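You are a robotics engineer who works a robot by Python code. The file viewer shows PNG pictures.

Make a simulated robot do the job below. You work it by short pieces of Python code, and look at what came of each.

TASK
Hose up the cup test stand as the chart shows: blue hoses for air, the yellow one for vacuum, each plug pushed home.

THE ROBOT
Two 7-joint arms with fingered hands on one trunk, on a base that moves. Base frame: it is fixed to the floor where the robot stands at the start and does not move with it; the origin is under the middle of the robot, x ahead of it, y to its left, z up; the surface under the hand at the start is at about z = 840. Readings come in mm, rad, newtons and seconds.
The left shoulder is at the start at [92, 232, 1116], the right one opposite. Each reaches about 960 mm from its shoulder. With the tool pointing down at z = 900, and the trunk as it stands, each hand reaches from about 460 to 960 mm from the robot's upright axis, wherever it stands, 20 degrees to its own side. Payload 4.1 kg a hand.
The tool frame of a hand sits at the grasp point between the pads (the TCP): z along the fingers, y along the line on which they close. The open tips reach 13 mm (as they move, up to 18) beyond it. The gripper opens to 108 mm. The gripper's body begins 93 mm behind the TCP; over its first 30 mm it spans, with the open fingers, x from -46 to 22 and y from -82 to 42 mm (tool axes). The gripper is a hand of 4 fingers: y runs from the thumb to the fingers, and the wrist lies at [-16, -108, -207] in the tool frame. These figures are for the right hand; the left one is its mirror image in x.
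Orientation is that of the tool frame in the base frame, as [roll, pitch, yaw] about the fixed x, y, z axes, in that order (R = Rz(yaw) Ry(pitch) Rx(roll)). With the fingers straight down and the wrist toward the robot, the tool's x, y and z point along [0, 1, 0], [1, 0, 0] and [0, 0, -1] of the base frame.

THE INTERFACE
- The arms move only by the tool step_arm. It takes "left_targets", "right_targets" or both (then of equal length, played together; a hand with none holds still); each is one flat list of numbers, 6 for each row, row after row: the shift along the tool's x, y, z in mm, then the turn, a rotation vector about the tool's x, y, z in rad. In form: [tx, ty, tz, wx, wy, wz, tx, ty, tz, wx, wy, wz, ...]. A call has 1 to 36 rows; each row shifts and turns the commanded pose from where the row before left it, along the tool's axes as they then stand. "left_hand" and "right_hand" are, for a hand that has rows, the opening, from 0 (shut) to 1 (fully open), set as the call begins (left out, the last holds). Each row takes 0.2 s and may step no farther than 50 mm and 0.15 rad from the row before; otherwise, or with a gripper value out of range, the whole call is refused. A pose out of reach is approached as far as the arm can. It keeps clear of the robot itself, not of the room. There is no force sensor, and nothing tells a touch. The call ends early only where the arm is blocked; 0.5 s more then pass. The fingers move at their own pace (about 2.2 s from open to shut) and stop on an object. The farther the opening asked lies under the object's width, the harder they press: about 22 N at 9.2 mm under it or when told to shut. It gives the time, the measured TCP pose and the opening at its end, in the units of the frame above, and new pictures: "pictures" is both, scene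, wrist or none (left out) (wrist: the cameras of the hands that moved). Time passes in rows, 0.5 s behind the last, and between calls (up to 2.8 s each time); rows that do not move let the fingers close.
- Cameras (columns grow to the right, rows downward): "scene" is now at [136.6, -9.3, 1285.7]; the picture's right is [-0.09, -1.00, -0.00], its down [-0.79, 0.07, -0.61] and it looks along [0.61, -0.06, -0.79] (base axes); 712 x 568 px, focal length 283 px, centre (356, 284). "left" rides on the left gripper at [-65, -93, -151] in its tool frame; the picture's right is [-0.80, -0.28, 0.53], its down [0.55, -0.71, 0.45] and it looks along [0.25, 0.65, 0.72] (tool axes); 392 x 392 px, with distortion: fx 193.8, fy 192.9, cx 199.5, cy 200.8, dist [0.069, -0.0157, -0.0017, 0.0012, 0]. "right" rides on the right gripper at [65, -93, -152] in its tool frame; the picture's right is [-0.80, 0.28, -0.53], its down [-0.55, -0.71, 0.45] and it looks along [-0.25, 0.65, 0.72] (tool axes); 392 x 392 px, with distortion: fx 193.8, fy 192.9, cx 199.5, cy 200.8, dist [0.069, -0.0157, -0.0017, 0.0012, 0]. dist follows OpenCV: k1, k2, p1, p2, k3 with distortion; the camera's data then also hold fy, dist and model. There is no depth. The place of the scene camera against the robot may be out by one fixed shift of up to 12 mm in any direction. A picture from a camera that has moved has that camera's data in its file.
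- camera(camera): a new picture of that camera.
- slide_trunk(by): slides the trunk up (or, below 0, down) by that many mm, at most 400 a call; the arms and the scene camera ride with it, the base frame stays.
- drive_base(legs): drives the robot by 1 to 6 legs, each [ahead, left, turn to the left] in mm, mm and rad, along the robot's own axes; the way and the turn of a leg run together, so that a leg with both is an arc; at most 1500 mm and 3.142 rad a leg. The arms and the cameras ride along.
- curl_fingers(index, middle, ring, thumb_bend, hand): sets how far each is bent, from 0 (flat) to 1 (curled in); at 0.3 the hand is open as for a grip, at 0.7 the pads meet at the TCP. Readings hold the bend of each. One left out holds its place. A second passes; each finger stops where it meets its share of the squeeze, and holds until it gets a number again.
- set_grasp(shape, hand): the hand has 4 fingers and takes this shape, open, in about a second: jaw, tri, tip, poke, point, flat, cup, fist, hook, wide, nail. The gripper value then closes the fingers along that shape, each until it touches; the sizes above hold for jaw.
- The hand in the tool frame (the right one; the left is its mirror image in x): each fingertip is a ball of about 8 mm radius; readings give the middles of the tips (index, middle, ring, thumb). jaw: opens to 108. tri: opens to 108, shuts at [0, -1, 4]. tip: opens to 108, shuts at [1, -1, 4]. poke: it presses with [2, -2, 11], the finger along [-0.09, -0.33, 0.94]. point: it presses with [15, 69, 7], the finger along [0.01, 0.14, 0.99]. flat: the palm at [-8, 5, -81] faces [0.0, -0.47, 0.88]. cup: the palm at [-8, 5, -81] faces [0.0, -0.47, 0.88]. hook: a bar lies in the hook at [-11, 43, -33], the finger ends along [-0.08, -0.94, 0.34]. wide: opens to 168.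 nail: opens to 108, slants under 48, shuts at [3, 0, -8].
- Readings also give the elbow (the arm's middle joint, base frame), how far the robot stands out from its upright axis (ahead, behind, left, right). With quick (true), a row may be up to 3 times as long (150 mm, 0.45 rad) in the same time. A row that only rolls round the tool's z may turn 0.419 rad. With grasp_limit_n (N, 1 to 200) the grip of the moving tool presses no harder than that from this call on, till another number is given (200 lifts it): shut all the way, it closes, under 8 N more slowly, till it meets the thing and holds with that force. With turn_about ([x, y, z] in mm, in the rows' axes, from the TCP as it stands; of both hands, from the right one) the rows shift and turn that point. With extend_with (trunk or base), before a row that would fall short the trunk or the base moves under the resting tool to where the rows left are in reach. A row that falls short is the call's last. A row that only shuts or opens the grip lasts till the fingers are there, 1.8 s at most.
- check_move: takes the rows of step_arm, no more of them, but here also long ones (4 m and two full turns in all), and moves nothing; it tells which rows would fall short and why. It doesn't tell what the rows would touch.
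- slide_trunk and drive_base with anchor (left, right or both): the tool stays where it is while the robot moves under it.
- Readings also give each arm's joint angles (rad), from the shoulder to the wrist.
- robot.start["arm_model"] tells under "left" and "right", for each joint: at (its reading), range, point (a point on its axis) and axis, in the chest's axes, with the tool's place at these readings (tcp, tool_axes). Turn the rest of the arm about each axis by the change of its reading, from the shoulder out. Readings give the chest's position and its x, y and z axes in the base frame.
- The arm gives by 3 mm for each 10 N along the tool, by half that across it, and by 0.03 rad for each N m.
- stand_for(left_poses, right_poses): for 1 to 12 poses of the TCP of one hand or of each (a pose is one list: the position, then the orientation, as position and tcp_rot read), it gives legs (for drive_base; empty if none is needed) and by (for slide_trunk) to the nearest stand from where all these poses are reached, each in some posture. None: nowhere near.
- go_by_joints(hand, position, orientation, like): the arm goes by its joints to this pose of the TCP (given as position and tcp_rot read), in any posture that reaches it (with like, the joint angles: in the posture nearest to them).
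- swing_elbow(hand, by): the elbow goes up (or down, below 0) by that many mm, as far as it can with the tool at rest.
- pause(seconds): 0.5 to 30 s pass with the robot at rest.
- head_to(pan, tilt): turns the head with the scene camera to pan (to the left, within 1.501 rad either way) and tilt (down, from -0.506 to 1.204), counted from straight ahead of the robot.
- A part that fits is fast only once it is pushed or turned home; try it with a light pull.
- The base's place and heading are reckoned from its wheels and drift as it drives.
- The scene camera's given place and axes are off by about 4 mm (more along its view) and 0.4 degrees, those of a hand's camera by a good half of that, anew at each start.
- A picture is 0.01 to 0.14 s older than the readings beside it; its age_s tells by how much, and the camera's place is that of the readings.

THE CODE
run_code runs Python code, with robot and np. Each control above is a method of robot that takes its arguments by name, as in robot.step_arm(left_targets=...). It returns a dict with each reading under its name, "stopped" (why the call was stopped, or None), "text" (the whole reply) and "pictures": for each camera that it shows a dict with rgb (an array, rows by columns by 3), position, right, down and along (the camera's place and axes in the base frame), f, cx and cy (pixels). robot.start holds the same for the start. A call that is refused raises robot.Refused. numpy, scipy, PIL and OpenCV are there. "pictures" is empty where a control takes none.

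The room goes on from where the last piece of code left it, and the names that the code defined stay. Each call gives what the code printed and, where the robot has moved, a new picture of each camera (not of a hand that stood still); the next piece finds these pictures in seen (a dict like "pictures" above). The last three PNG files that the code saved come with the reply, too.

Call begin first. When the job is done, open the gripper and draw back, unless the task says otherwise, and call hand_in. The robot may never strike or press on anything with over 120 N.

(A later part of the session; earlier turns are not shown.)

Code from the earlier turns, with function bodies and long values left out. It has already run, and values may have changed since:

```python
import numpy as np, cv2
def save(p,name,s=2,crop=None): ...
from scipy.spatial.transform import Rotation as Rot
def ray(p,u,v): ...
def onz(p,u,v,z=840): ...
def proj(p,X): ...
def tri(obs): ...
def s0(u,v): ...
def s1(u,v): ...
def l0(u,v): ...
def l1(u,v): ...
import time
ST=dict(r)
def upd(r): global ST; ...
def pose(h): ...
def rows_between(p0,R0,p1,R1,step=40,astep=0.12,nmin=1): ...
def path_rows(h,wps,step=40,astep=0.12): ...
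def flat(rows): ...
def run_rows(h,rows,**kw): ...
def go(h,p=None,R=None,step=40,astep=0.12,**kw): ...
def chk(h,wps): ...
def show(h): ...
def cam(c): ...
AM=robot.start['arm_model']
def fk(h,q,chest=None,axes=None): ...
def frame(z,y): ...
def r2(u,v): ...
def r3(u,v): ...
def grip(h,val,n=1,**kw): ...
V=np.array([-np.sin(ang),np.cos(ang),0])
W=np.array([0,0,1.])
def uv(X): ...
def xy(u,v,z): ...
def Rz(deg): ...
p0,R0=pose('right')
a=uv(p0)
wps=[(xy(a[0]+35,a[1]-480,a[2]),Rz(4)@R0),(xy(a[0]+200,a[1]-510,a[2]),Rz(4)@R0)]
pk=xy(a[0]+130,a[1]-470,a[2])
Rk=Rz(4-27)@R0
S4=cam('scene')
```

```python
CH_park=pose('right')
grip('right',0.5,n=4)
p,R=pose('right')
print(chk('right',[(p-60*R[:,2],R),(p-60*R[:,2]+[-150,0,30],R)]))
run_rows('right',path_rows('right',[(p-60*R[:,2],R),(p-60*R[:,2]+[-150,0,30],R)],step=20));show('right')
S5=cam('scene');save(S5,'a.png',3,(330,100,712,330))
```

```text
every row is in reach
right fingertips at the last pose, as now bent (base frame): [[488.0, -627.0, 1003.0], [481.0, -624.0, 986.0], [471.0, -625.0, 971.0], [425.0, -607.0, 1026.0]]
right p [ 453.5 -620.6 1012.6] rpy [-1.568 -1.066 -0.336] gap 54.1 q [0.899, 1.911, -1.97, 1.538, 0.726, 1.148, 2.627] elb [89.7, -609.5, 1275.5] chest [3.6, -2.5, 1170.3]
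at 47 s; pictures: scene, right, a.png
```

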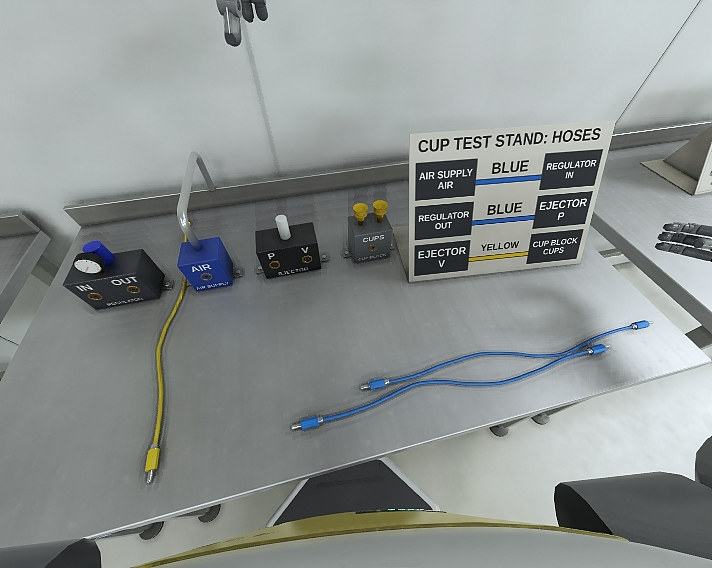

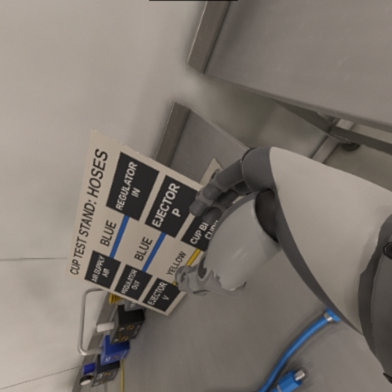

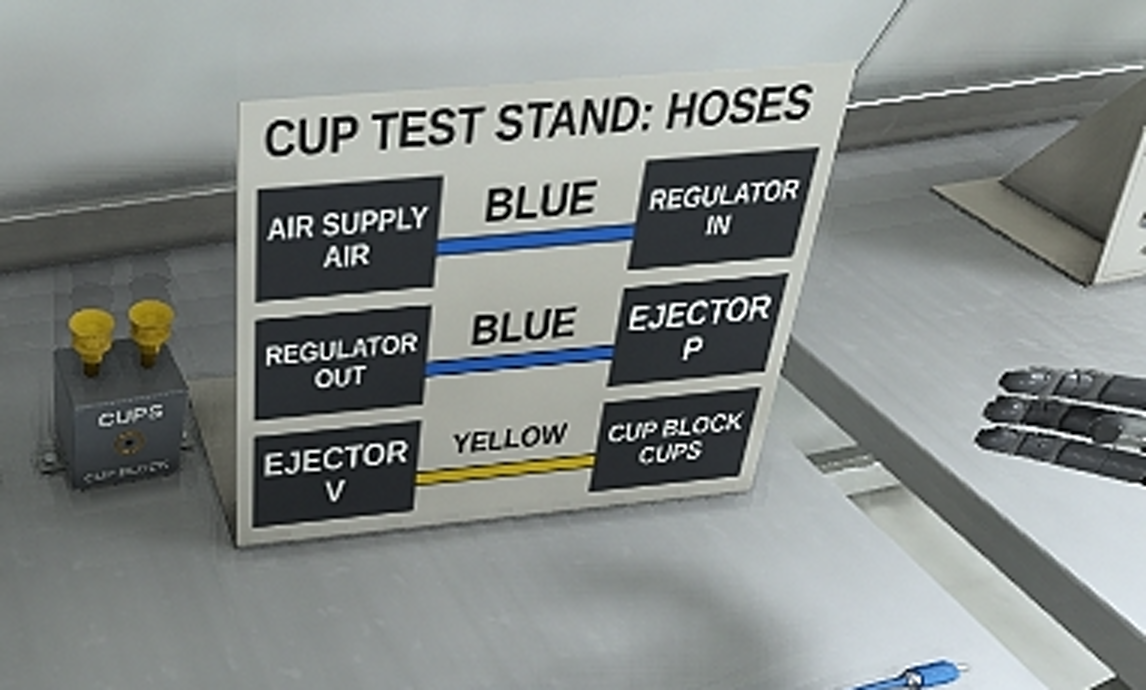

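```python
from scipy.optimize import least_squares
print(uv(onz(S5,330+238/3,100+547/3)),uv(onz(S5,330+750/3,100+488/3)))
def ik(h,p,R,chest,q0,axes=np.eye(3),w=0.0):
    rg=np.array(AM[h]['range']);mid=rg.mean(1);half=(rg[:,1]-rg[:,0])/2
    def f(q):
        pp,RR,_=fk(h,q,chest,axes)
        return np.r_[(pp-p)/100,Rot.from_matrix(R.T@RR).as_rotvec(),w*((q-mid)/half)**3]
    s=least_squares(f,np.clip(q0,rg[:,0]+1e-3,rg[:,1]-1e-3),bounds=(rg[:,0],rg[:,1]),max_nfev=60)
    return s.x,np.linalg.norm(s.fun[:6]),np.min(np.minimum(s.x-rg[:,0],rg[:,1]-s.x))
def plugR(h,yaw,theta=0,roll=0,pitch=0):
    # tool frame whose index side points along the plug (yaw in deg, base frame); theta: wrist leaning back; roll: wrist brought over the plug
    a=np.array([np.cos(np.radians(yaw)),np.sin(np.radians(yaw)),0]);s=1 if h=='right' else -1
    t=np.radians(theta);xi=a*np.cos(t)+W*np.sin(t);z=a*np.sin(t)-W*np.cos(t)
    x=s*xi;R=np.stack([x,np.cross(z,x),z],1)
    return Rot.from_rotvec(a*np.radians(roll)*s).as_matrix()@R
for h in('left','right'):
    R=plugR(h,8.5,8,20);print(h,uv(R@np.array([0,-108,-207])))
PV=dict(IN=408,OUT=336,AIR=188,P=46,V=-29,CUPS=-178)
qs={'left':[np.array([1.648,0.764,-0.716,1.953,1.306,-1.9,1.368]),np.array([1,1.5,-1.2,1.8,0,0.5,0]),np.array([1,1.5,-1.2,1.8,0,-0.5,0])],'right':[np.array([0.784,1.312,-1.536,1.613,0.227,0.799,0.841]),np.array([1.648,0.764,-0.716,1.953,1.306,-1.9,1.368]),np.array([1,1.5,-1.2,1.8,0,-0.5,0])]}
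t0=time.time()
for h,names in(('left',['IN','AIR','P']),('right',['P','V','CUPS'])):
  for n in names:
    for cz in(1200,1400):
      for roll in(0,25):
        out=[]
        for q0 in qs[h]:
            q,e,m=ik(h,xy(550,PV[n],887),plugR(h,8.5,8,roll),[4,-2,cz],q0,w=0.02)
            if e<0.01:out.append((round(m,2),np.round(q,1).tolist()))
        print(h,n,cz,roll,sorted(out)[::-1][:2])
print(time.time()-t0)
```

```text
[ 500.417 -248.272  840.   ] [ 457.591 -679.933  840.   ]
left [-28.809 -31.378 229.562]
right [-28.809  31.378 229.562]
left IN 1200 0 [(np.float64(0.48), [1.4, 1.5, -1.7, 1.9, -2.0, 1.5, -0.5]), (np.float64(0.14), [0.9, 1.5, -1.3, 2.3, 0.9, -1.7, 2.9])]
left IN 1200 25 [(np.float64(0.67), [0.9, 1.7, -1.3, 1.8, -1.8, 1.2, -0.9]), (np.float64(0.67), [0.9, 1.7, -1.3, 1.8, -1.8, 1.2, -0.9])]
left IN 1400 0 [(np.float64(0.61), [1.0, 1.2, -1.8, 1.6, -2.3, 1.3, -0.4]), (np.float64(0.22), [0.1, 0.8, -0.6, 1.8, 0.2, -1.8, 2.4])]
left IN 1400 25 [(np.float64(0.86), [0.7, 1.3, -1.4, 1.6, -2.0, 0.9, -0.8]), (np.float64(0.57), [0.1, 1.1, -0.6, 1.9, 0.7, -1.4, 2.4])]
left AIR 1200 0 [(np.float64(0.47), [1.7, 0.9, -2.0, 1.9, -1.7, 1.5, -0.1])]
left AIR 1200 25 [(np.float64(0.55), [1.4, 1.2, -1.6, 2.0, -1.8, 1.3, -0.3]), (np.float64(0.55), [1.4, 1.2, -1.6, 2.0, -1.8, 1.3, -0.3])]
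left AIR 1400 0 [(np.float64(0.58), [1.3, 0.7, -1.9, 1.5, -2.0, 1.4, -0.1]), (np.float64(0.21), [0.2, -0.1, -0.2, 1.5, -0.8, -1.8, 1.8])]
left AIR 1400 25 [(np.float64(0.78), [1.0, 1.0, -1.6, 1.7, -2.1, 1.1, -0.2]), (np.float64(0.23), [0.3, 0.6, -0.7, 1.9, 0.4, -1.8, 2.6])]
left P 1200 0 [(np.float64(0.49), [1.8, 0.5, -2.0, 1.6, -1.5, 1.5, -0.0])]
left P 1200 25 [(np.float64(0.69), [1.6, 0.8, -1.7, 1.8, -1.7, 1.3, -0.0]), (np.float64(0.69), [1.6, 0.8, -1.7, 1.8, -1.7, 1.3, -0.0])]
left P 1400 0 [(np.float64(0.53), [1.3, 0.3, -2.0, 1.3, -1.8, 1.5, -0.0]), (np.float64(0.09), [0.3, -0.3, -0.4, 1.3, -0.7, -1.9, 2.1])]
left P 1400 25 [(np.float64(0.82), [1.2, 0.6, -1.7, 1.5, -2.0, 1.2, -0.1]), (np.float64(0.28), [1.3, 0.6, -2.0, 1.9, 1.0, -1.1, -2.7])]
right P 1200 0 []
right P 1200 25 []
right P 1400 0 [(np.float64(0.08), [0.9, -0.3, -1.3, 0.9, 0.5, -1.9, 2.8]), (np.float64(0.08), [0.9, -0.3, -1.3, 0.9, 0.4, -1.9, 2.8])]
right P 1400 25 [(np.float64(0.22), [0.6, -0.1, -1.0, 1.3, 0.3, -1.8, 2.7]), (np.float64(0.21), [0.6, -0.1, -1.0, 1.3, 0.3, -1.8, 2.7])]
right V 1200 0 []
right V 1200 25 []
right V 1400 0 [(np.float64(0.06), [0.5, -0.3, -0.9, 1.0, -0.3, -1.9, 2.4]), (np.float64(0.0), [0.8, -0.1, -1.3, 1.2, 0.4, -2.0, 2.8])]
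right V 1400 25 [(np.float64(0.22), [0.6, 0.1, -1.1, 1.5, 0.4, -1.8, 2.7]), (np.float64(0.17), [0.5, -0.0, -0.9, 1.4, 0.2, -1.8, 2.5])]
right CUPS 1200 0 []
right CUPS 1200 25 [(np.float64(0.0), [1.1, 0.7, -1.2, 2.1, 1.1, -1.8, 3.0]), (np.float64(0.0), [1.1, 0.7, -1.2, 2.1, 1.1, -1.8, 3.0])]
right CUPS 1400 0 [(np.float64(0.18), [0.3, -0.2, -0.5, 1.3, -0.6, -1.8, 2.0]), (np.float64(0.01), [0.7, 0.3, -1.2, 1.5, 0.3, -2.0, 2.7])]
right CUPS 1400 25 [(np.float64(0.3), [0.6, 0.4, -1.1, 1.7, 0.5, -1.7, 2.6]), (np.float64(0.23), [0.5, 0.3, -0.9, 1.7, 0.4, -1.8, 2.5])]
17.087411403656006
at 47 s; pictures: none, as the robot has not moved
```

```python
upd(robot.slide_trunk(by=130));show('left');show('right')
def rpy(R):return Rot.from_matrix(R).as_euler('xyz').tolist()
def gj(h,p,R,like):
    r=upd(robot.go_by_joints(hand=h,position=[float(x) for x in p],orientation=rpy(R),like=[float(x) for x in like]));show(h);return r
C=ST['chest position']
qB=np.array([1.0,1.2,-1.6,1.7,-2.0,1.1,-0.3])
for yaw in(8.5,-40,-82,-130,-172):
    q,e,m=ik('left',xy(380,200,860),plugR('left',yaw,5,0),C,qB,w=0.02);print(yaw,q,round(e,3),round(m,2));qB=q
q,e,m=ik('left',xy(450,250,1150),plugR('left',-30,5,0),C,[1.0,1.2,-1.6,1.7,-2.0,1.1,-0.3],w=0.02);print(q,e,m)
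gj('left',xy(450,250,1150),plugR('left',-30,5,0),q)
```

```text
left p [ 595.    67.7 1410. ] rpy [-3.139 -0.003  1.572] gap 107.4 q [1.649, 0.766, -0.714, 1.95, 1.309, -2.016, 1.367] elb [442.5, 363.9, 1416.4] chest [4.0, -3.2, 1301.2]
right p [ 455.5 -620.4 1142. ] rpy [-1.568 -1.069 -0.333] gap 54.1 q [0.89, 1.909, -1.962, 1.538, 0.726, 1.15, 2.627] elb [92.5, -607.9, 1405.6] chest [4.0, -3.2, 1301.2]
8.5 [ 1.388  0.683 -2.091  2.097 -1.926  1.504  0.432] 0.0 0.42
-40 [ 1.421  0.626 -2.262  2.352 -2.489  1.604  0.087] 0.001 0.16
-82 [ 1.569  0.451 -2.566  2.452 -2.862  1.495 -0.143] 0.123 0.0
-130 [ 0.468  1.442 -1.173  2.24  -2.437  0.469 -2.552] 0.0 0.27
-172 [ 1.568  1.105 -2.46   2.056 -2.597 -0.153 -2.541] 0.0 0.11
[ 1.964  1.458 -1.837  2.475 -1.82   1.637 -0.718] 0.0007383614547190656 0.03815991804210972
left p [ 407.8  314.5 1150.3] rpy [3.141 0.086 2.615] gap 107.7 q [1.895, 1.468, -1.754, 2.487, -1.827, 1.67, -0.721] elb [263.6, 540.2, 1481.6] chest [3.0, -1.5, 1302.9]
at 55 s; pictures: scene, right, left
```

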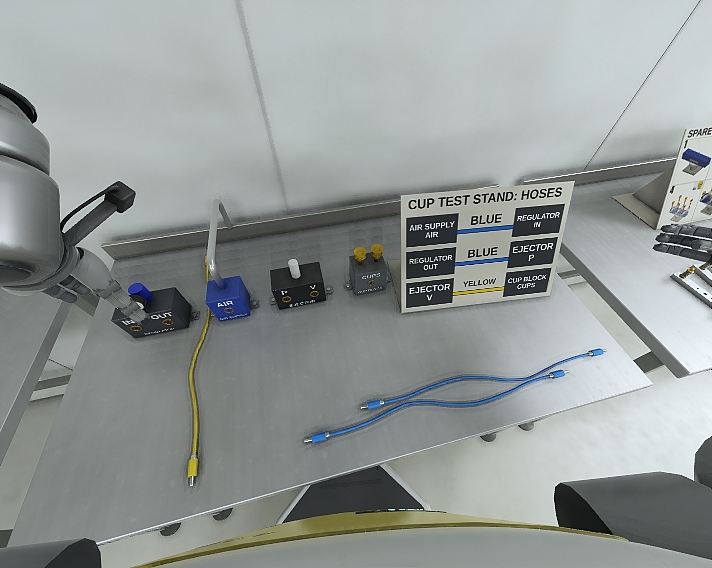

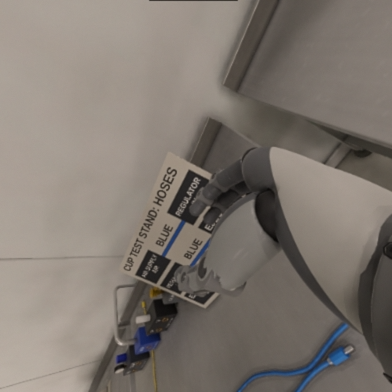

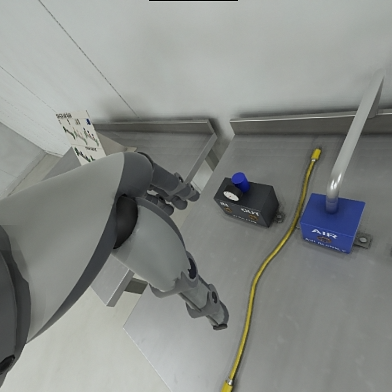

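```python
def sweep(h,poses,C,q0):
    out=[];q=np.array(q0)
    for p,R in poses:
        q,e,m=ik(h,p,R,C,q,w=0.03);out.append((round(float(m),2) if e<0.01 else -1,q.copy()))
    return out
q0=[1.0,1.0,-1.6,1.7,-2.0,1.1,-0.2]
for back in(0,120,220):
  for cz in(1200,1350):
    C=[4-back*0.989,-2-back*0.148,cz]
    A=sweep('left',[(xy(550,188,887),plugR('left',8.5,5,15)),(xy(400,100,900),plugR('left',55,5,0)),(xy(260,20,853),plugR('left',105,5,0)),(xy(290,-110,853),plugR('left',105,5,0))],C,q0)
    B=sweep('left',[(xy(550,46,887),plugR('left',8.5,5,15)),(xy(430,0,900),plugR('left',-40,5,0)),(xy(340,-100,853),plugR('left',-80,5,0))],C,q0)
    D=sweep('left',[(xy(550,v,887),plugR('left',8.5,5,15)) for v in(408,188,-29,-178)],C,q0)
    print(back,cz,[x[0] for x in A],A[2][1].round(1),[x[0] for x in B],B[2][1].round(1),[x[0] for x in D])
```

```text
0 1200 [0.58, 0.53, 0.45, 0.76] [ 1.2  0.7 -1.6  2.1 -1.3  1.2  1.8] [0.6, 0.4, 0.36] [ 1.9  0.  -1.9  2.2 -2.1  1.4 -0.3] [0.65, 0.58, 0.6, 0.53]
0 1350 [0.69, 0.57, 0.74, 0.65] [ 0.9  0.6 -1.6  1.8 -1.5  1.2  1.6] [0.67, 0.49, 0.38] [ 1.5 -0.  -2.1  1.9 -2.4  1.5 -0.4] [0.81, 0.69, 0.65, 0.43]
120 1200 [0.6, 0.43, 0.73, 0.7] [ 1.3  0.7 -1.6  1.8 -1.1  1.3  1.4] [0.58, 0.61, 0.52] [ 1.8  0.3 -1.9  2.  -2.2  1.3 -0.7] [0.69, 0.6, 0.55, 0.43]
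120 1350 [0.74, 0.49, 0.75, 0.65] [ 1.   0.6 -1.6  1.5 -1.3  1.3  1.3] [0.68, 0.59, 0.37] [ 1.5  0.2 -2.   1.7 -2.5  1.3 -0.7] [0.88, 0.74, 0.64, -1]
220 1200 [0.61, 0.32, 0.61, 0.54] [ 1.4  0.7 -1.7  1.5 -1.   1.4  1.1] [0.54, 0.65, 0.63] [ 1.7  0.5 -1.8  1.8 -2.2  1.2 -1. ] [0.71, 0.61, 0.49, -1]
220 1350 [0.7, 0.39, 0.64, 0.53] [ 1.1  0.5 -1.7  1.2 -1.2  1.4  1. ] [0.41, 0.67, 0.39] [ 1.4  0.3 -1.9  1.5 -2.5  1.1 -1. ] [0.63, 0.7, -1, -1]
at 55 s; pictures: none, as the robot has not moved
```

```python
upd(robot.set_grasp(shape='tri',hand='left'));print(ST['left_fingertips'],ST['left_bend'])
for o in(0.4,0.3,0.16,0.0):
    grip('left',o,n=1);print(o,ST['left_finger_gap'],ST['left_fingertips'])
go('left',xy(480,250,1000),plugR('left',-30,5,0));show('left')
save(cam('left'),'a.png',3);save(cam('scene'),'b.png',2)
```

```text
[[-9.9, 61.3, 4.1], [9.4, 62.2, 3.4], [26.5, -8.4, -57.1], [7.9, -61.0, 2.4]] [0.3, 0.3, 0.94, 0.31]
0.4 43.8 [[-9.0, 29.4, 4.2], [9.4, 28.7, 4.0], [27.2, -7.8, -60.4], [2.2, -29.0, 3.3]]
0.3 32.7 [[-8.2, 24.5, 3.8], [8.9, 23.7, 4.4], [27.2, -7.8, -60.4], [2.0, -24.2, 2.7]]
0.16 19.5 [[-9.1, 13.1, 2.8], [8.6, 12.3, 1.7], [27.3, -7.0, -63.5], [-1.4, -8.8, -0.4]]
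0.0 0.0 [[-9.0, 5.1, 4.6], [9.4, 1.9, 3.3], [27.3, -7.3, -61.3], [-2.3, -3.6, 1.6]]
left p [437.5 318.4 998.5] rpy [3.14  0.087 2.623] gap 0.0 q [1.574, 1.23, -1.901, 2.36, -2.201, 1.55, -0.494] elb [343.8, 512.3, 1398.2] chest [3.1, -0.9, 1302.7]
at 64 s; pictures: scene, left, a.png, b.png
```

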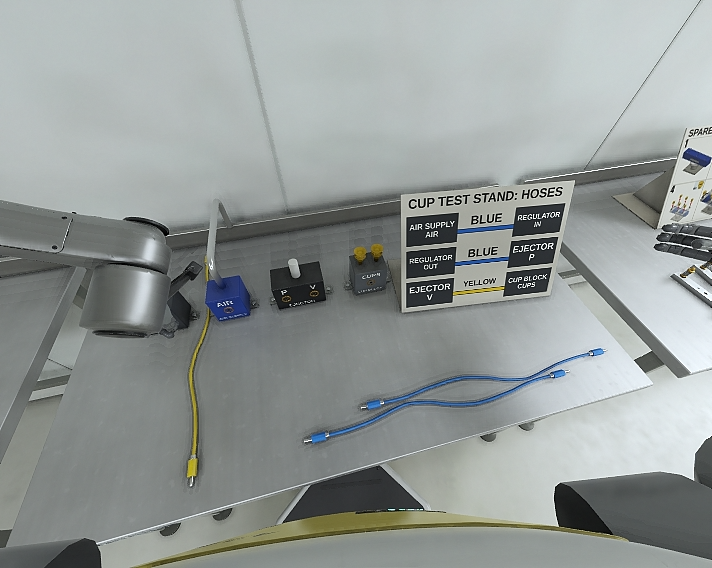

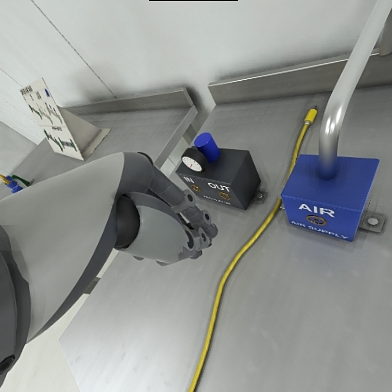

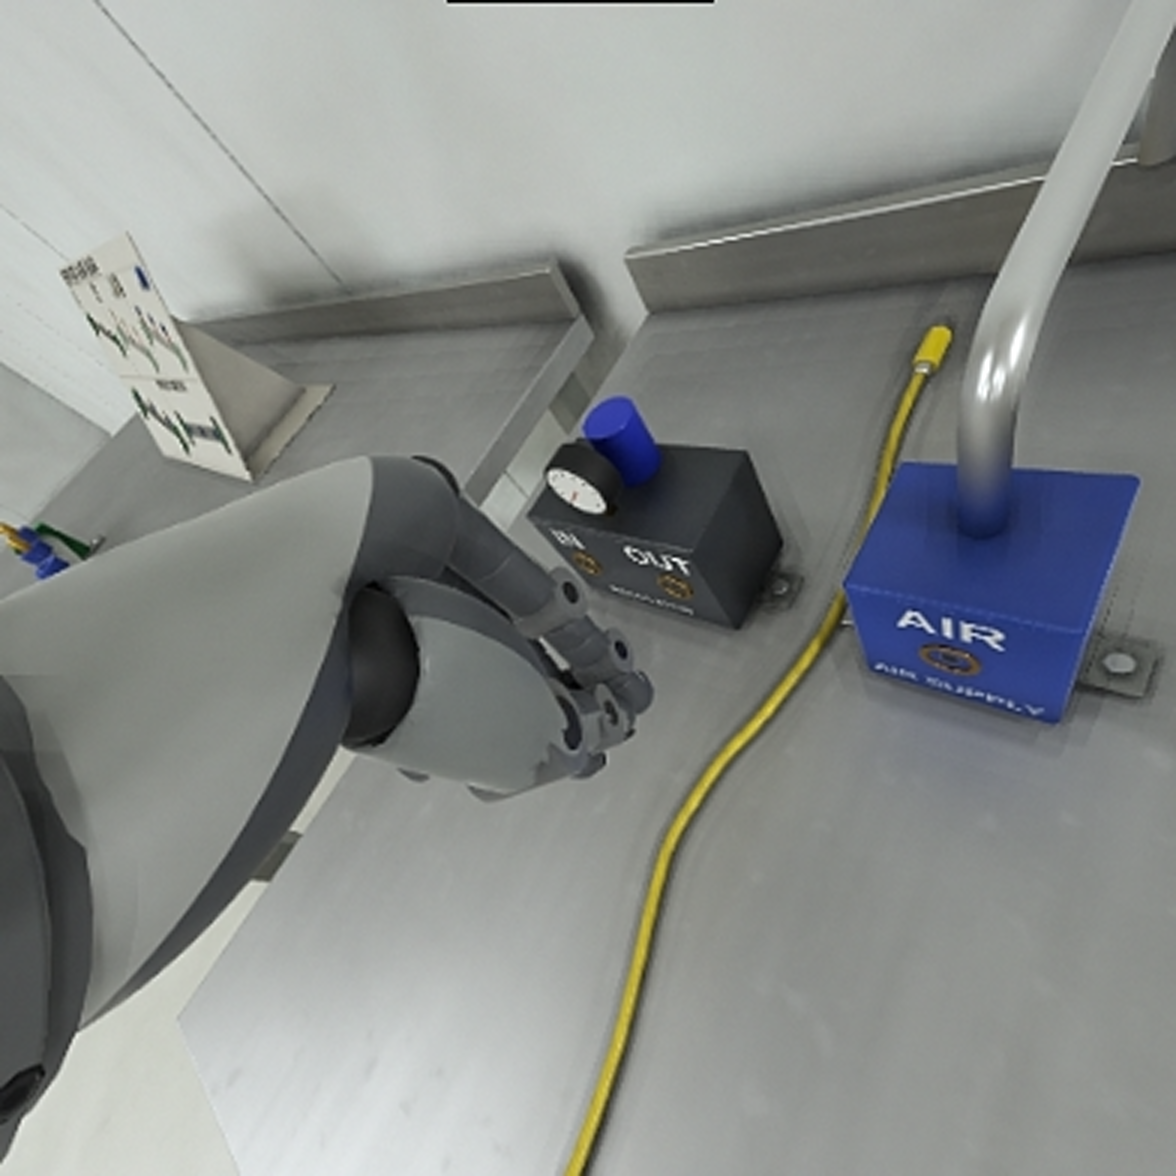

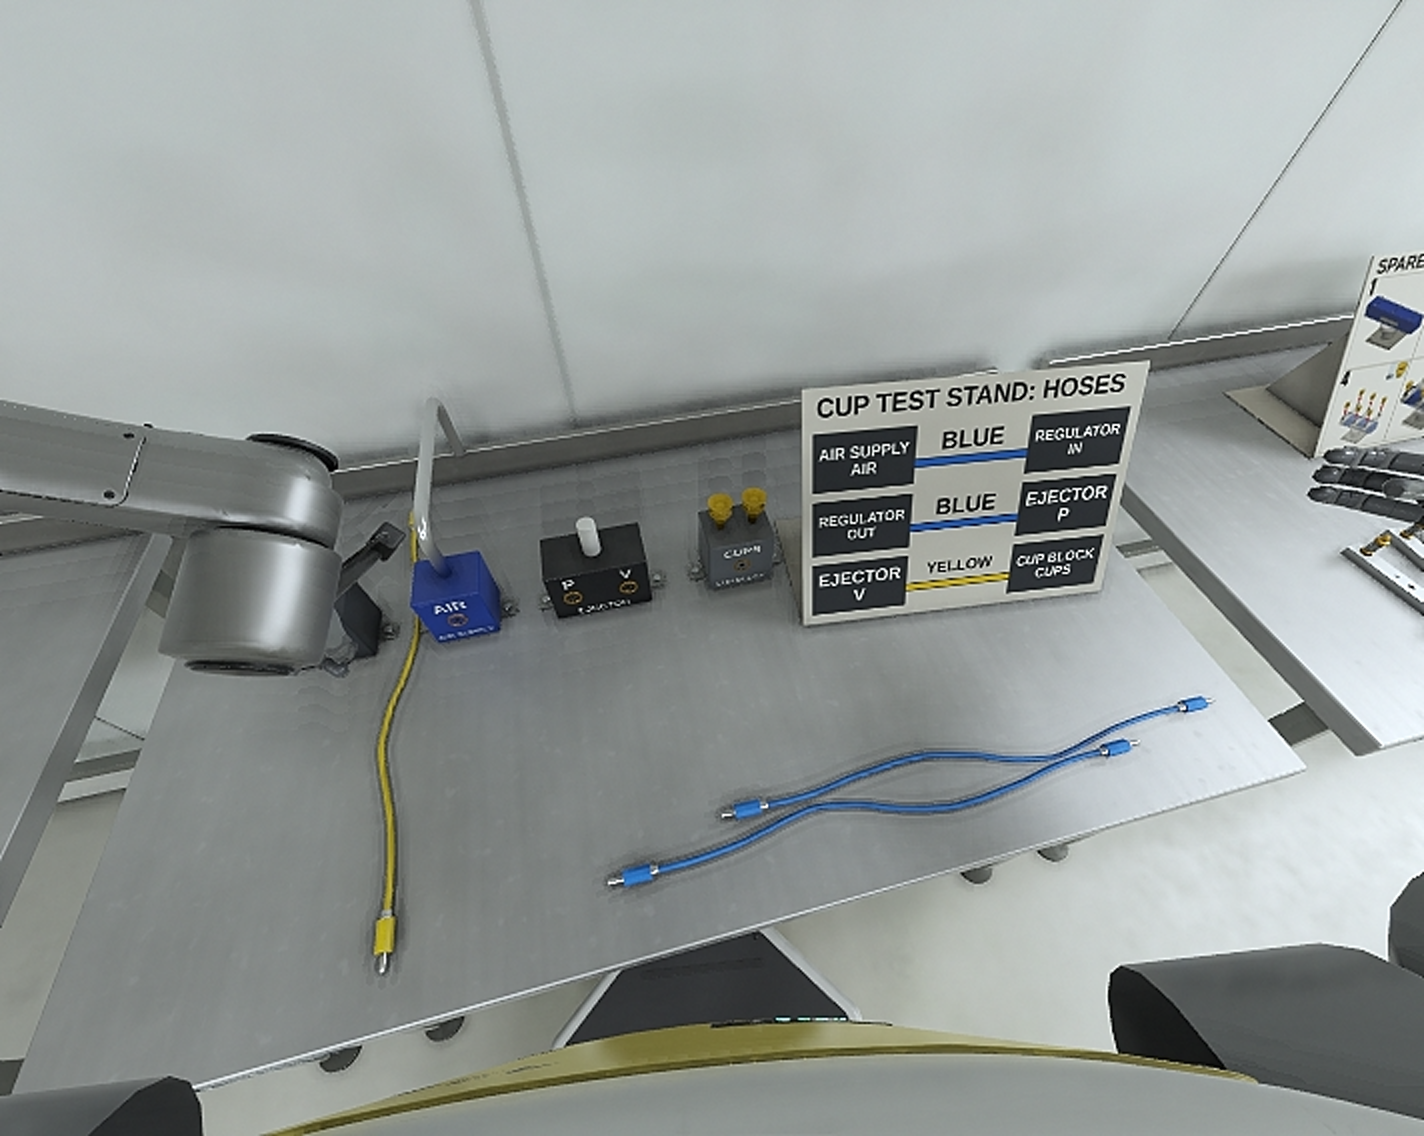

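```python
VIEWS=[]
def snap(h):
    p=cam(h);p['tool']=pose(h);p['hand']=h;return p
plan=[(480,440,900,-60,5,0),(470,400,900,-25,15,0),(480,290,895,-62,5,0),(470,230,895,-25,20,10),(490,140,895,-62,5,0),(470,60,895,-25,15,0),(490,-40,895,-62,5,0),(460,-100,895,-25,15,10)]
wps=[(xy(u,v,z),plugR('left',yw,th,ro)) for u,v,z,yw,th,ro in plan]
print(chk('left',wps))
```

```text
every row is in reach
left fingertips at the last pose, as now bent (base frame): [[484.0, -30.0, 892.0], [459.0, -32.0, 895.0], [432.0, -10.0, 953.0], [473.0, -31.0, 896.0]]
at 66 s; pictures: scene
```

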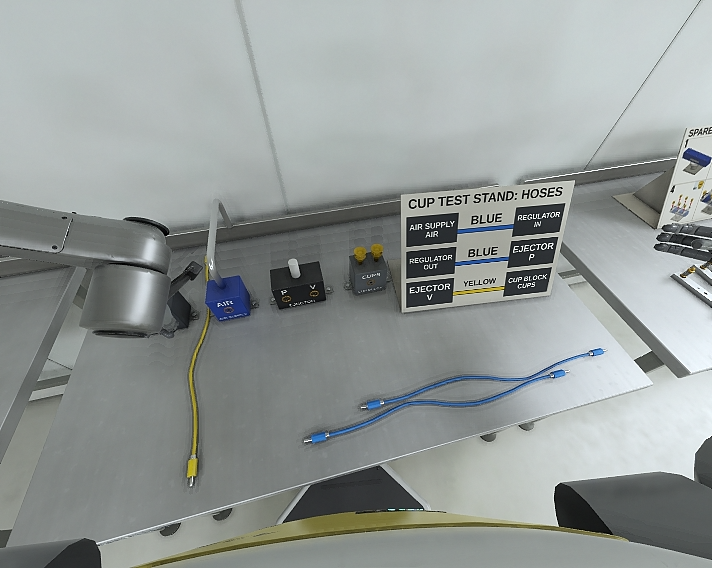

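```python
for p,R in wps:
    r=go('left',p,R,step=30,astep=0.1)
    if r.get('stopped'):break
    upd(robot.pause(seconds=0.5));VIEWS.append(snap('left'))
    print(uv(pose('left')[0]),np.array(ST['left_joint angles']),ST['chest position'])
def sheet(vs,name,s=1,cols=4):
    ims=[v['rgb'] if isinstance(v,dict) else v for v in vs]
    while len(ims)%cols:ims.append(np.zeros_like(ims[0]))
    save(np.vstack([np.hstack(ims[i:i+cols]) for i in range(0,len(ims),cols)]),name,s)
sheet(VIEWS[:4],'a.png',2,2);sheet(VIEWS[4:],'b.png',2,2)
```

```text
[482.05  436.746 899.6  ] [ 1.288  1.716 -2.073  2.145 -2.834  0.714 -1.082] [2.0, -0.2, 1301.8]
[467.318 402.446 902.4  ] [ 1.143  1.576 -1.899  2.283 -2.751  1.21  -0.449] [2.2, -0.4, 1301.8]
[481.012 289.077 893.9  ] [ 1.283  1.368 -1.967  2.309 -2.791  1.143 -0.894] [3.1, -1.1, 1304.4]
[470.388 229.493 895.5  ] [ 1.124  1.223 -1.721  2.318 -2.588  1.405 -0.251] [3.0, -1.3, 1305.3]
[490.441 141.765 895.1  ] [ 1.339  0.941 -1.852  2.246 -2.594  1.443 -0.754] [4.0, -2.0, 1303.2]
[470.059  60.182 895.   ] [ 1.316  0.576 -1.751  2.056 -2.302  1.796 -0.054] [4.0, -2.7, 1306.4]
[489.931 -40.259 894.7  ] [ 1.524  0.436 -1.847  1.932 -2.311  1.473 -0.6  ] [4.0, -2.8, 1303.2]
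[ 459.504 -100.422  895.9  ] [ 1.381  0.297 -1.634  1.758 -2.145  1.688 -0.084] [4.5, -4.3, 1303.5]
at 93 s; pictures: scene, left, a.png, b.png
```

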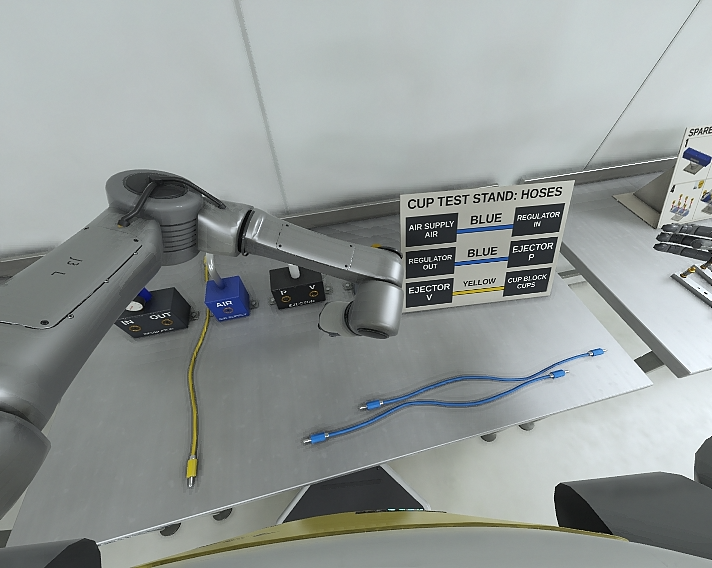

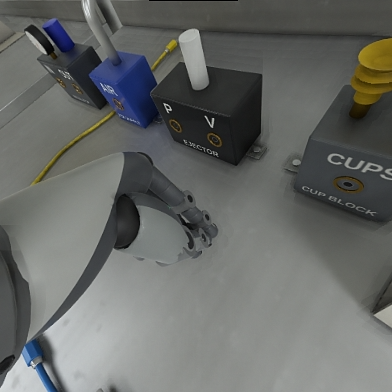

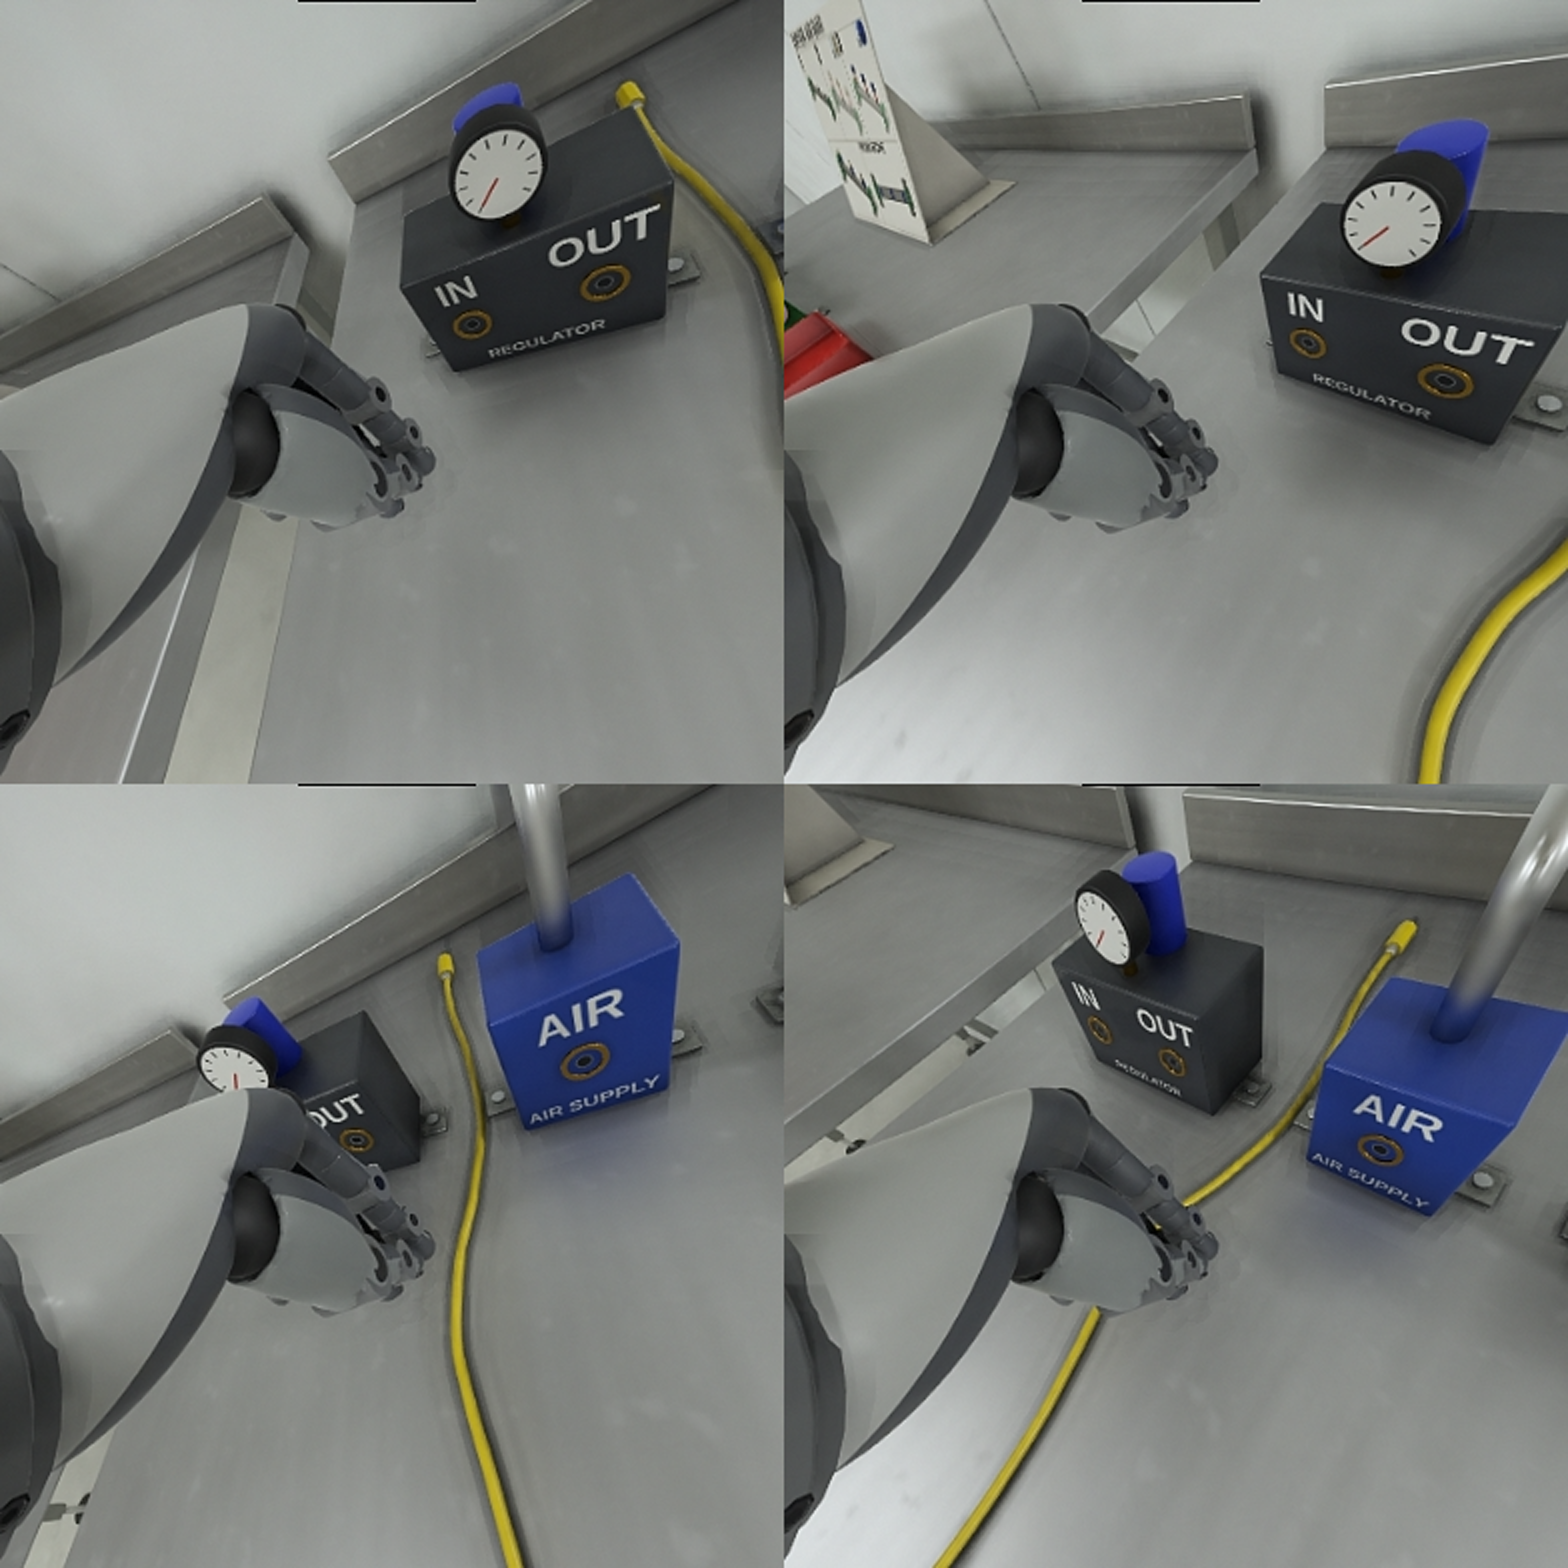

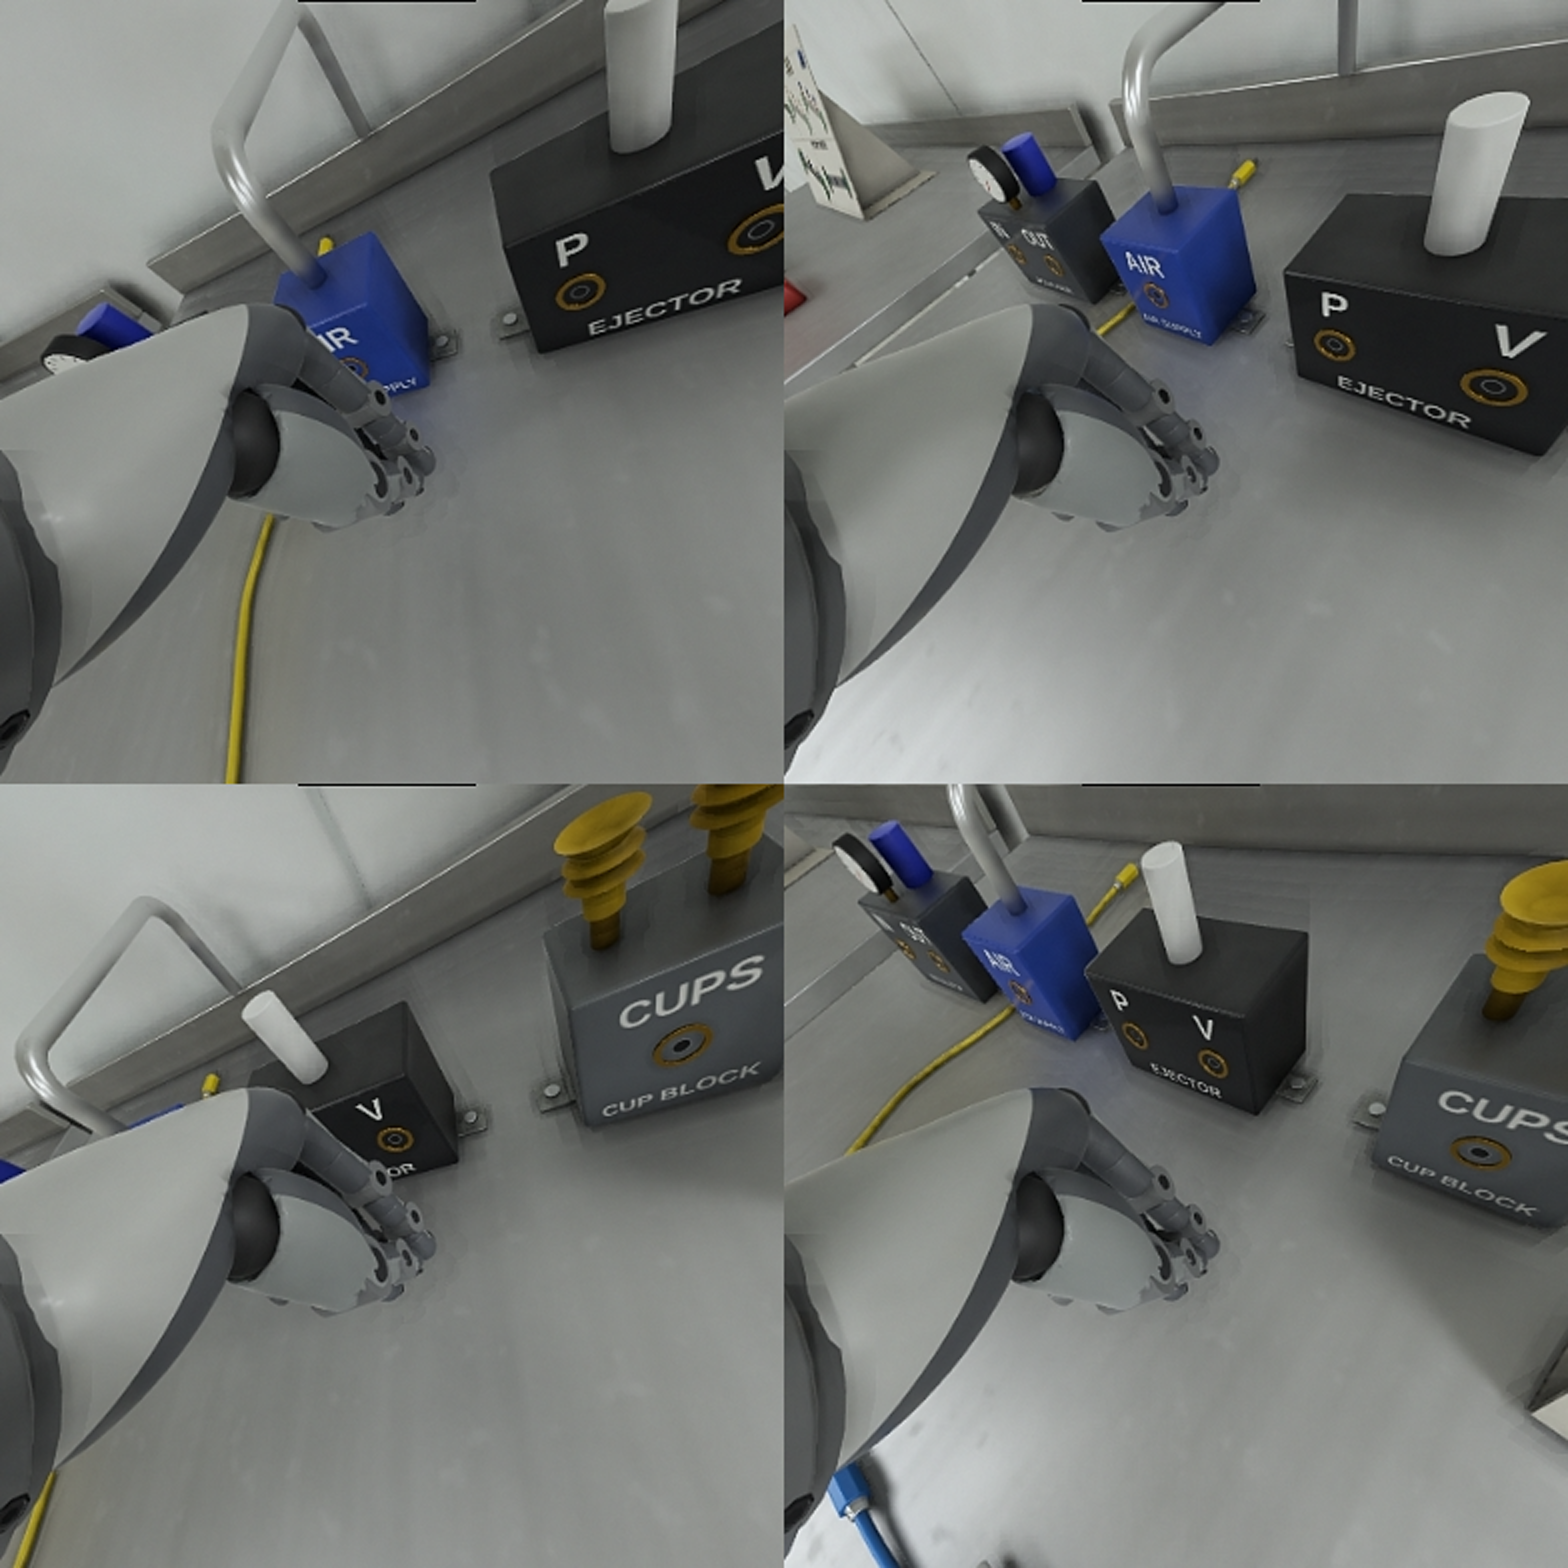

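```python
PORT={n:xy(585,v,886) for n,v in PV.items()}
def rect(p,X,half=22,res=0.25,ax=None):
    g=np.arange(-half,half+1e-6,res);A,B=np.meshgrid(g,g)
    e1_,e2_=(-V,-W) if ax is None else ax
    pts=X+A.reshape(-1,1)*e1_+B.reshape(-1,1)*e2_
    q=(proj(p,pts)+PIXOFF).astype(np.float32).reshape(len(g),len(g),2)
    return cv2.remap(p['rgb'],q[...,0],q[...,1],cv2.INTER_CUBIC),q,g
PIXOFF=0.0
def ring(p,X,r0=9,r1=12,half=22):
    im,q,g=rect(p,X,half);f=im.astype(np.float32);b=np.clip(f[...,0]-f[...,2],-10,200)
    gg=np.arange(-14,14.01,0.25);A,B=np.meshgrid(gg,gg);rr=np.hypot(A,B)
    T=np.exp(-0.5*((rr-(r0+r1)/2)/1.5)**2).astype(np.float32)
    m=cv2.matchTemplate(b,T,cv2.TM_CCOEFF_NORMED);_,sc,_,loc=cv2.minMaxLoc(m)
    x,y=loc;dx=dy=0
    if 0<x<m.shape[1]-1 and 0<y<m.shape[0]-1:
        dx=0.5*(m[y,x-1]-m[y,x+1])/(m[y,x-1]-2*m[y,x]+m[y,x+1]);dy=0.5*(m[y-1,x]-m[y+1,x])/(m[y-1,x]-2*m[y,x]+m[y+1,x])
    a=g[0]+14+(x+dx)*0.25;b_=g[0]+14+(y+dy)*0.25
    Xc=X-a*V-b_*W
    return Xc,proj(p,Xc)[0],sc,im,(a,b_)
tiles=[];OBS=[]
for i,p in enumerate(VIEWS):
    for n,X in PORT.items():
        q=proj(p,X)[0];d=X-p['position']
        if not(12<q[0]<378 and 10<q[1]<380) or d@p['along']<50 or np.linalg.norm(d)>330:continue
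        Xc,px,sc,im,ab=ring(p,X)
        print(i,n,uv(Xc),px,round(sc,2),round(np.linalg.norm(d)))
        if sc>0.6:OBS.append((i,n,px,sc))
        im=im.copy();cv2.circle(im,(int((ab[0]+22)*4),int((ab[1]+22)*4)),1,(255,0,0),-1);cv2.putText(im,f'{i}{n}',(2,12),0,0.45,(255,255,255));tiles.append(np.clip(im*1.6,0,255).astype(np.uint8))
sheet(tiles,'a.png',1.5,6)
```

```text
0 IN [585.    405.766 884.275] [235.71  162.146] 0.92 247
0 OUT [585.    333.969 884.216] [301.843 141.374] 0.93 243
1 IN [585.    405.895 881.054] [261.417 171.214] 0.91 252
1 OUT [585.    332.99  881.201] [329.872 190.339] 0.94 234
2 IN [585.   406.74 889.79] [134.477 189.368] 0.07 310
2 OUT [585.    334.041 883.913] [177.902 177.784] 0.86 270
2 AIR [585.    190.457 883.415] [291.814 138.694] 0.85 240
3 OUT [585.    332.797 879.837] [193.815 138.801] 0.81 284
3 AIR [585.    187.943 879.414] [297.424 182.813] 0.87 233
4 AIR [585.    190.747 883.572] [174.825 184.388] 0.59 265
4 P [585.     45.779 883.495] [289.647 145.921] 0.94 234
5 AIR [585.    191.92  878.455] [185.652 147.539] 0.63 315
5 P [585.     44.927 879.009] [274.687 172.301] 0.92 239
5 V [585.    -28.6   879.049] [353.938 193.449] 0.95 225
6 P [585.     42.509 879.086] [155.963 191.561] 0.22 287
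6 V [585.    -25.714 881.215] [197.068 177.443] 0.91 251
6 CUPS [ 585.    -181.439  880.777] [340.668 130.947] 0.95 242
7 P [585.    49.75 878.  ] [175.159 124.831] 0.69 318
7 V [585.   -24.25 878.  ] [214.161 138.854] 0.79 273
7 CUPS [ 585.   -182.75  878.  ] [347.425 183.897] 0.86 235
at 93 s; pictures: a.png
```

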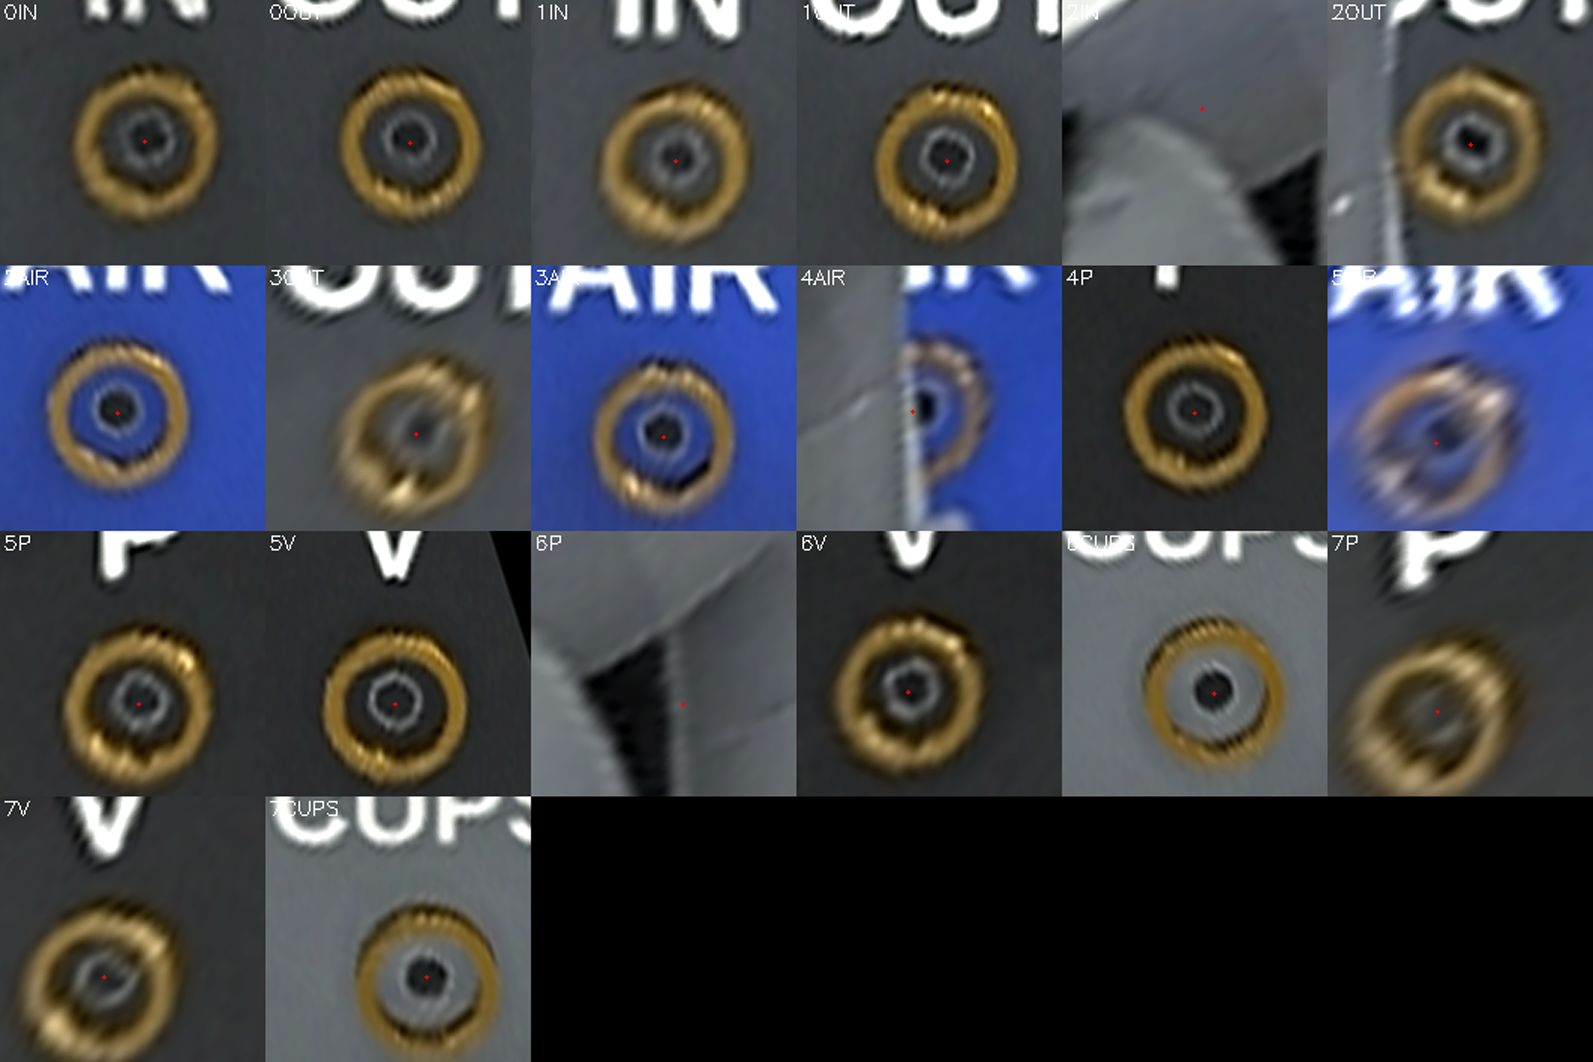

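```python
plan=[(440,-60,890,8.5,10,15),(450,60,890,8.5,10,0),(430,90,960,30,25,20),(450,190,890,8.5,10,15),(400,200,900,-40,40,0),(450,340,890,8.5,10,15),(450,410,890,8.5,10,30),(420,420,960,30,25,0)]
wps=[(xy(u,v,z),plugR('left',yw,th,ro)) for u,v,z,yw,th,ro in plan]
t=chk('left',wps);print(t)
if t.startswith('every'):
  for p,R in wps:
    r=go('left',p,R,step=30,astep=0.1)
    if r.get('stopped'):break
    upd(robot.pause(seconds=0.5));VIEWS.append(snap('left'))
    print(uv(pose('left')[0]),np.array(ST['left_joint angles']),ST['chest position'])
  sheet(VIEWS[8:],'a.png',1,4)
```

```text
left hand would fall short: row 5, 6 (row 5: joint 3, 4, 5 at its end (1 is at the shoulder); short by 9.0 mm and 0.157 rad; another posture of the arm reaches the last pose; with extend_with the robot looks for a place from which the rows are in reach)
left fingertips at the last pose, as now bent (base frame): [[361.0, 491.0, 956.0], [349.0, 469.0, 953.0], [311.0, 447.0, 1006.0], [356.0, 482.0, 957.0]]
at 95 s; pictures: scene
```

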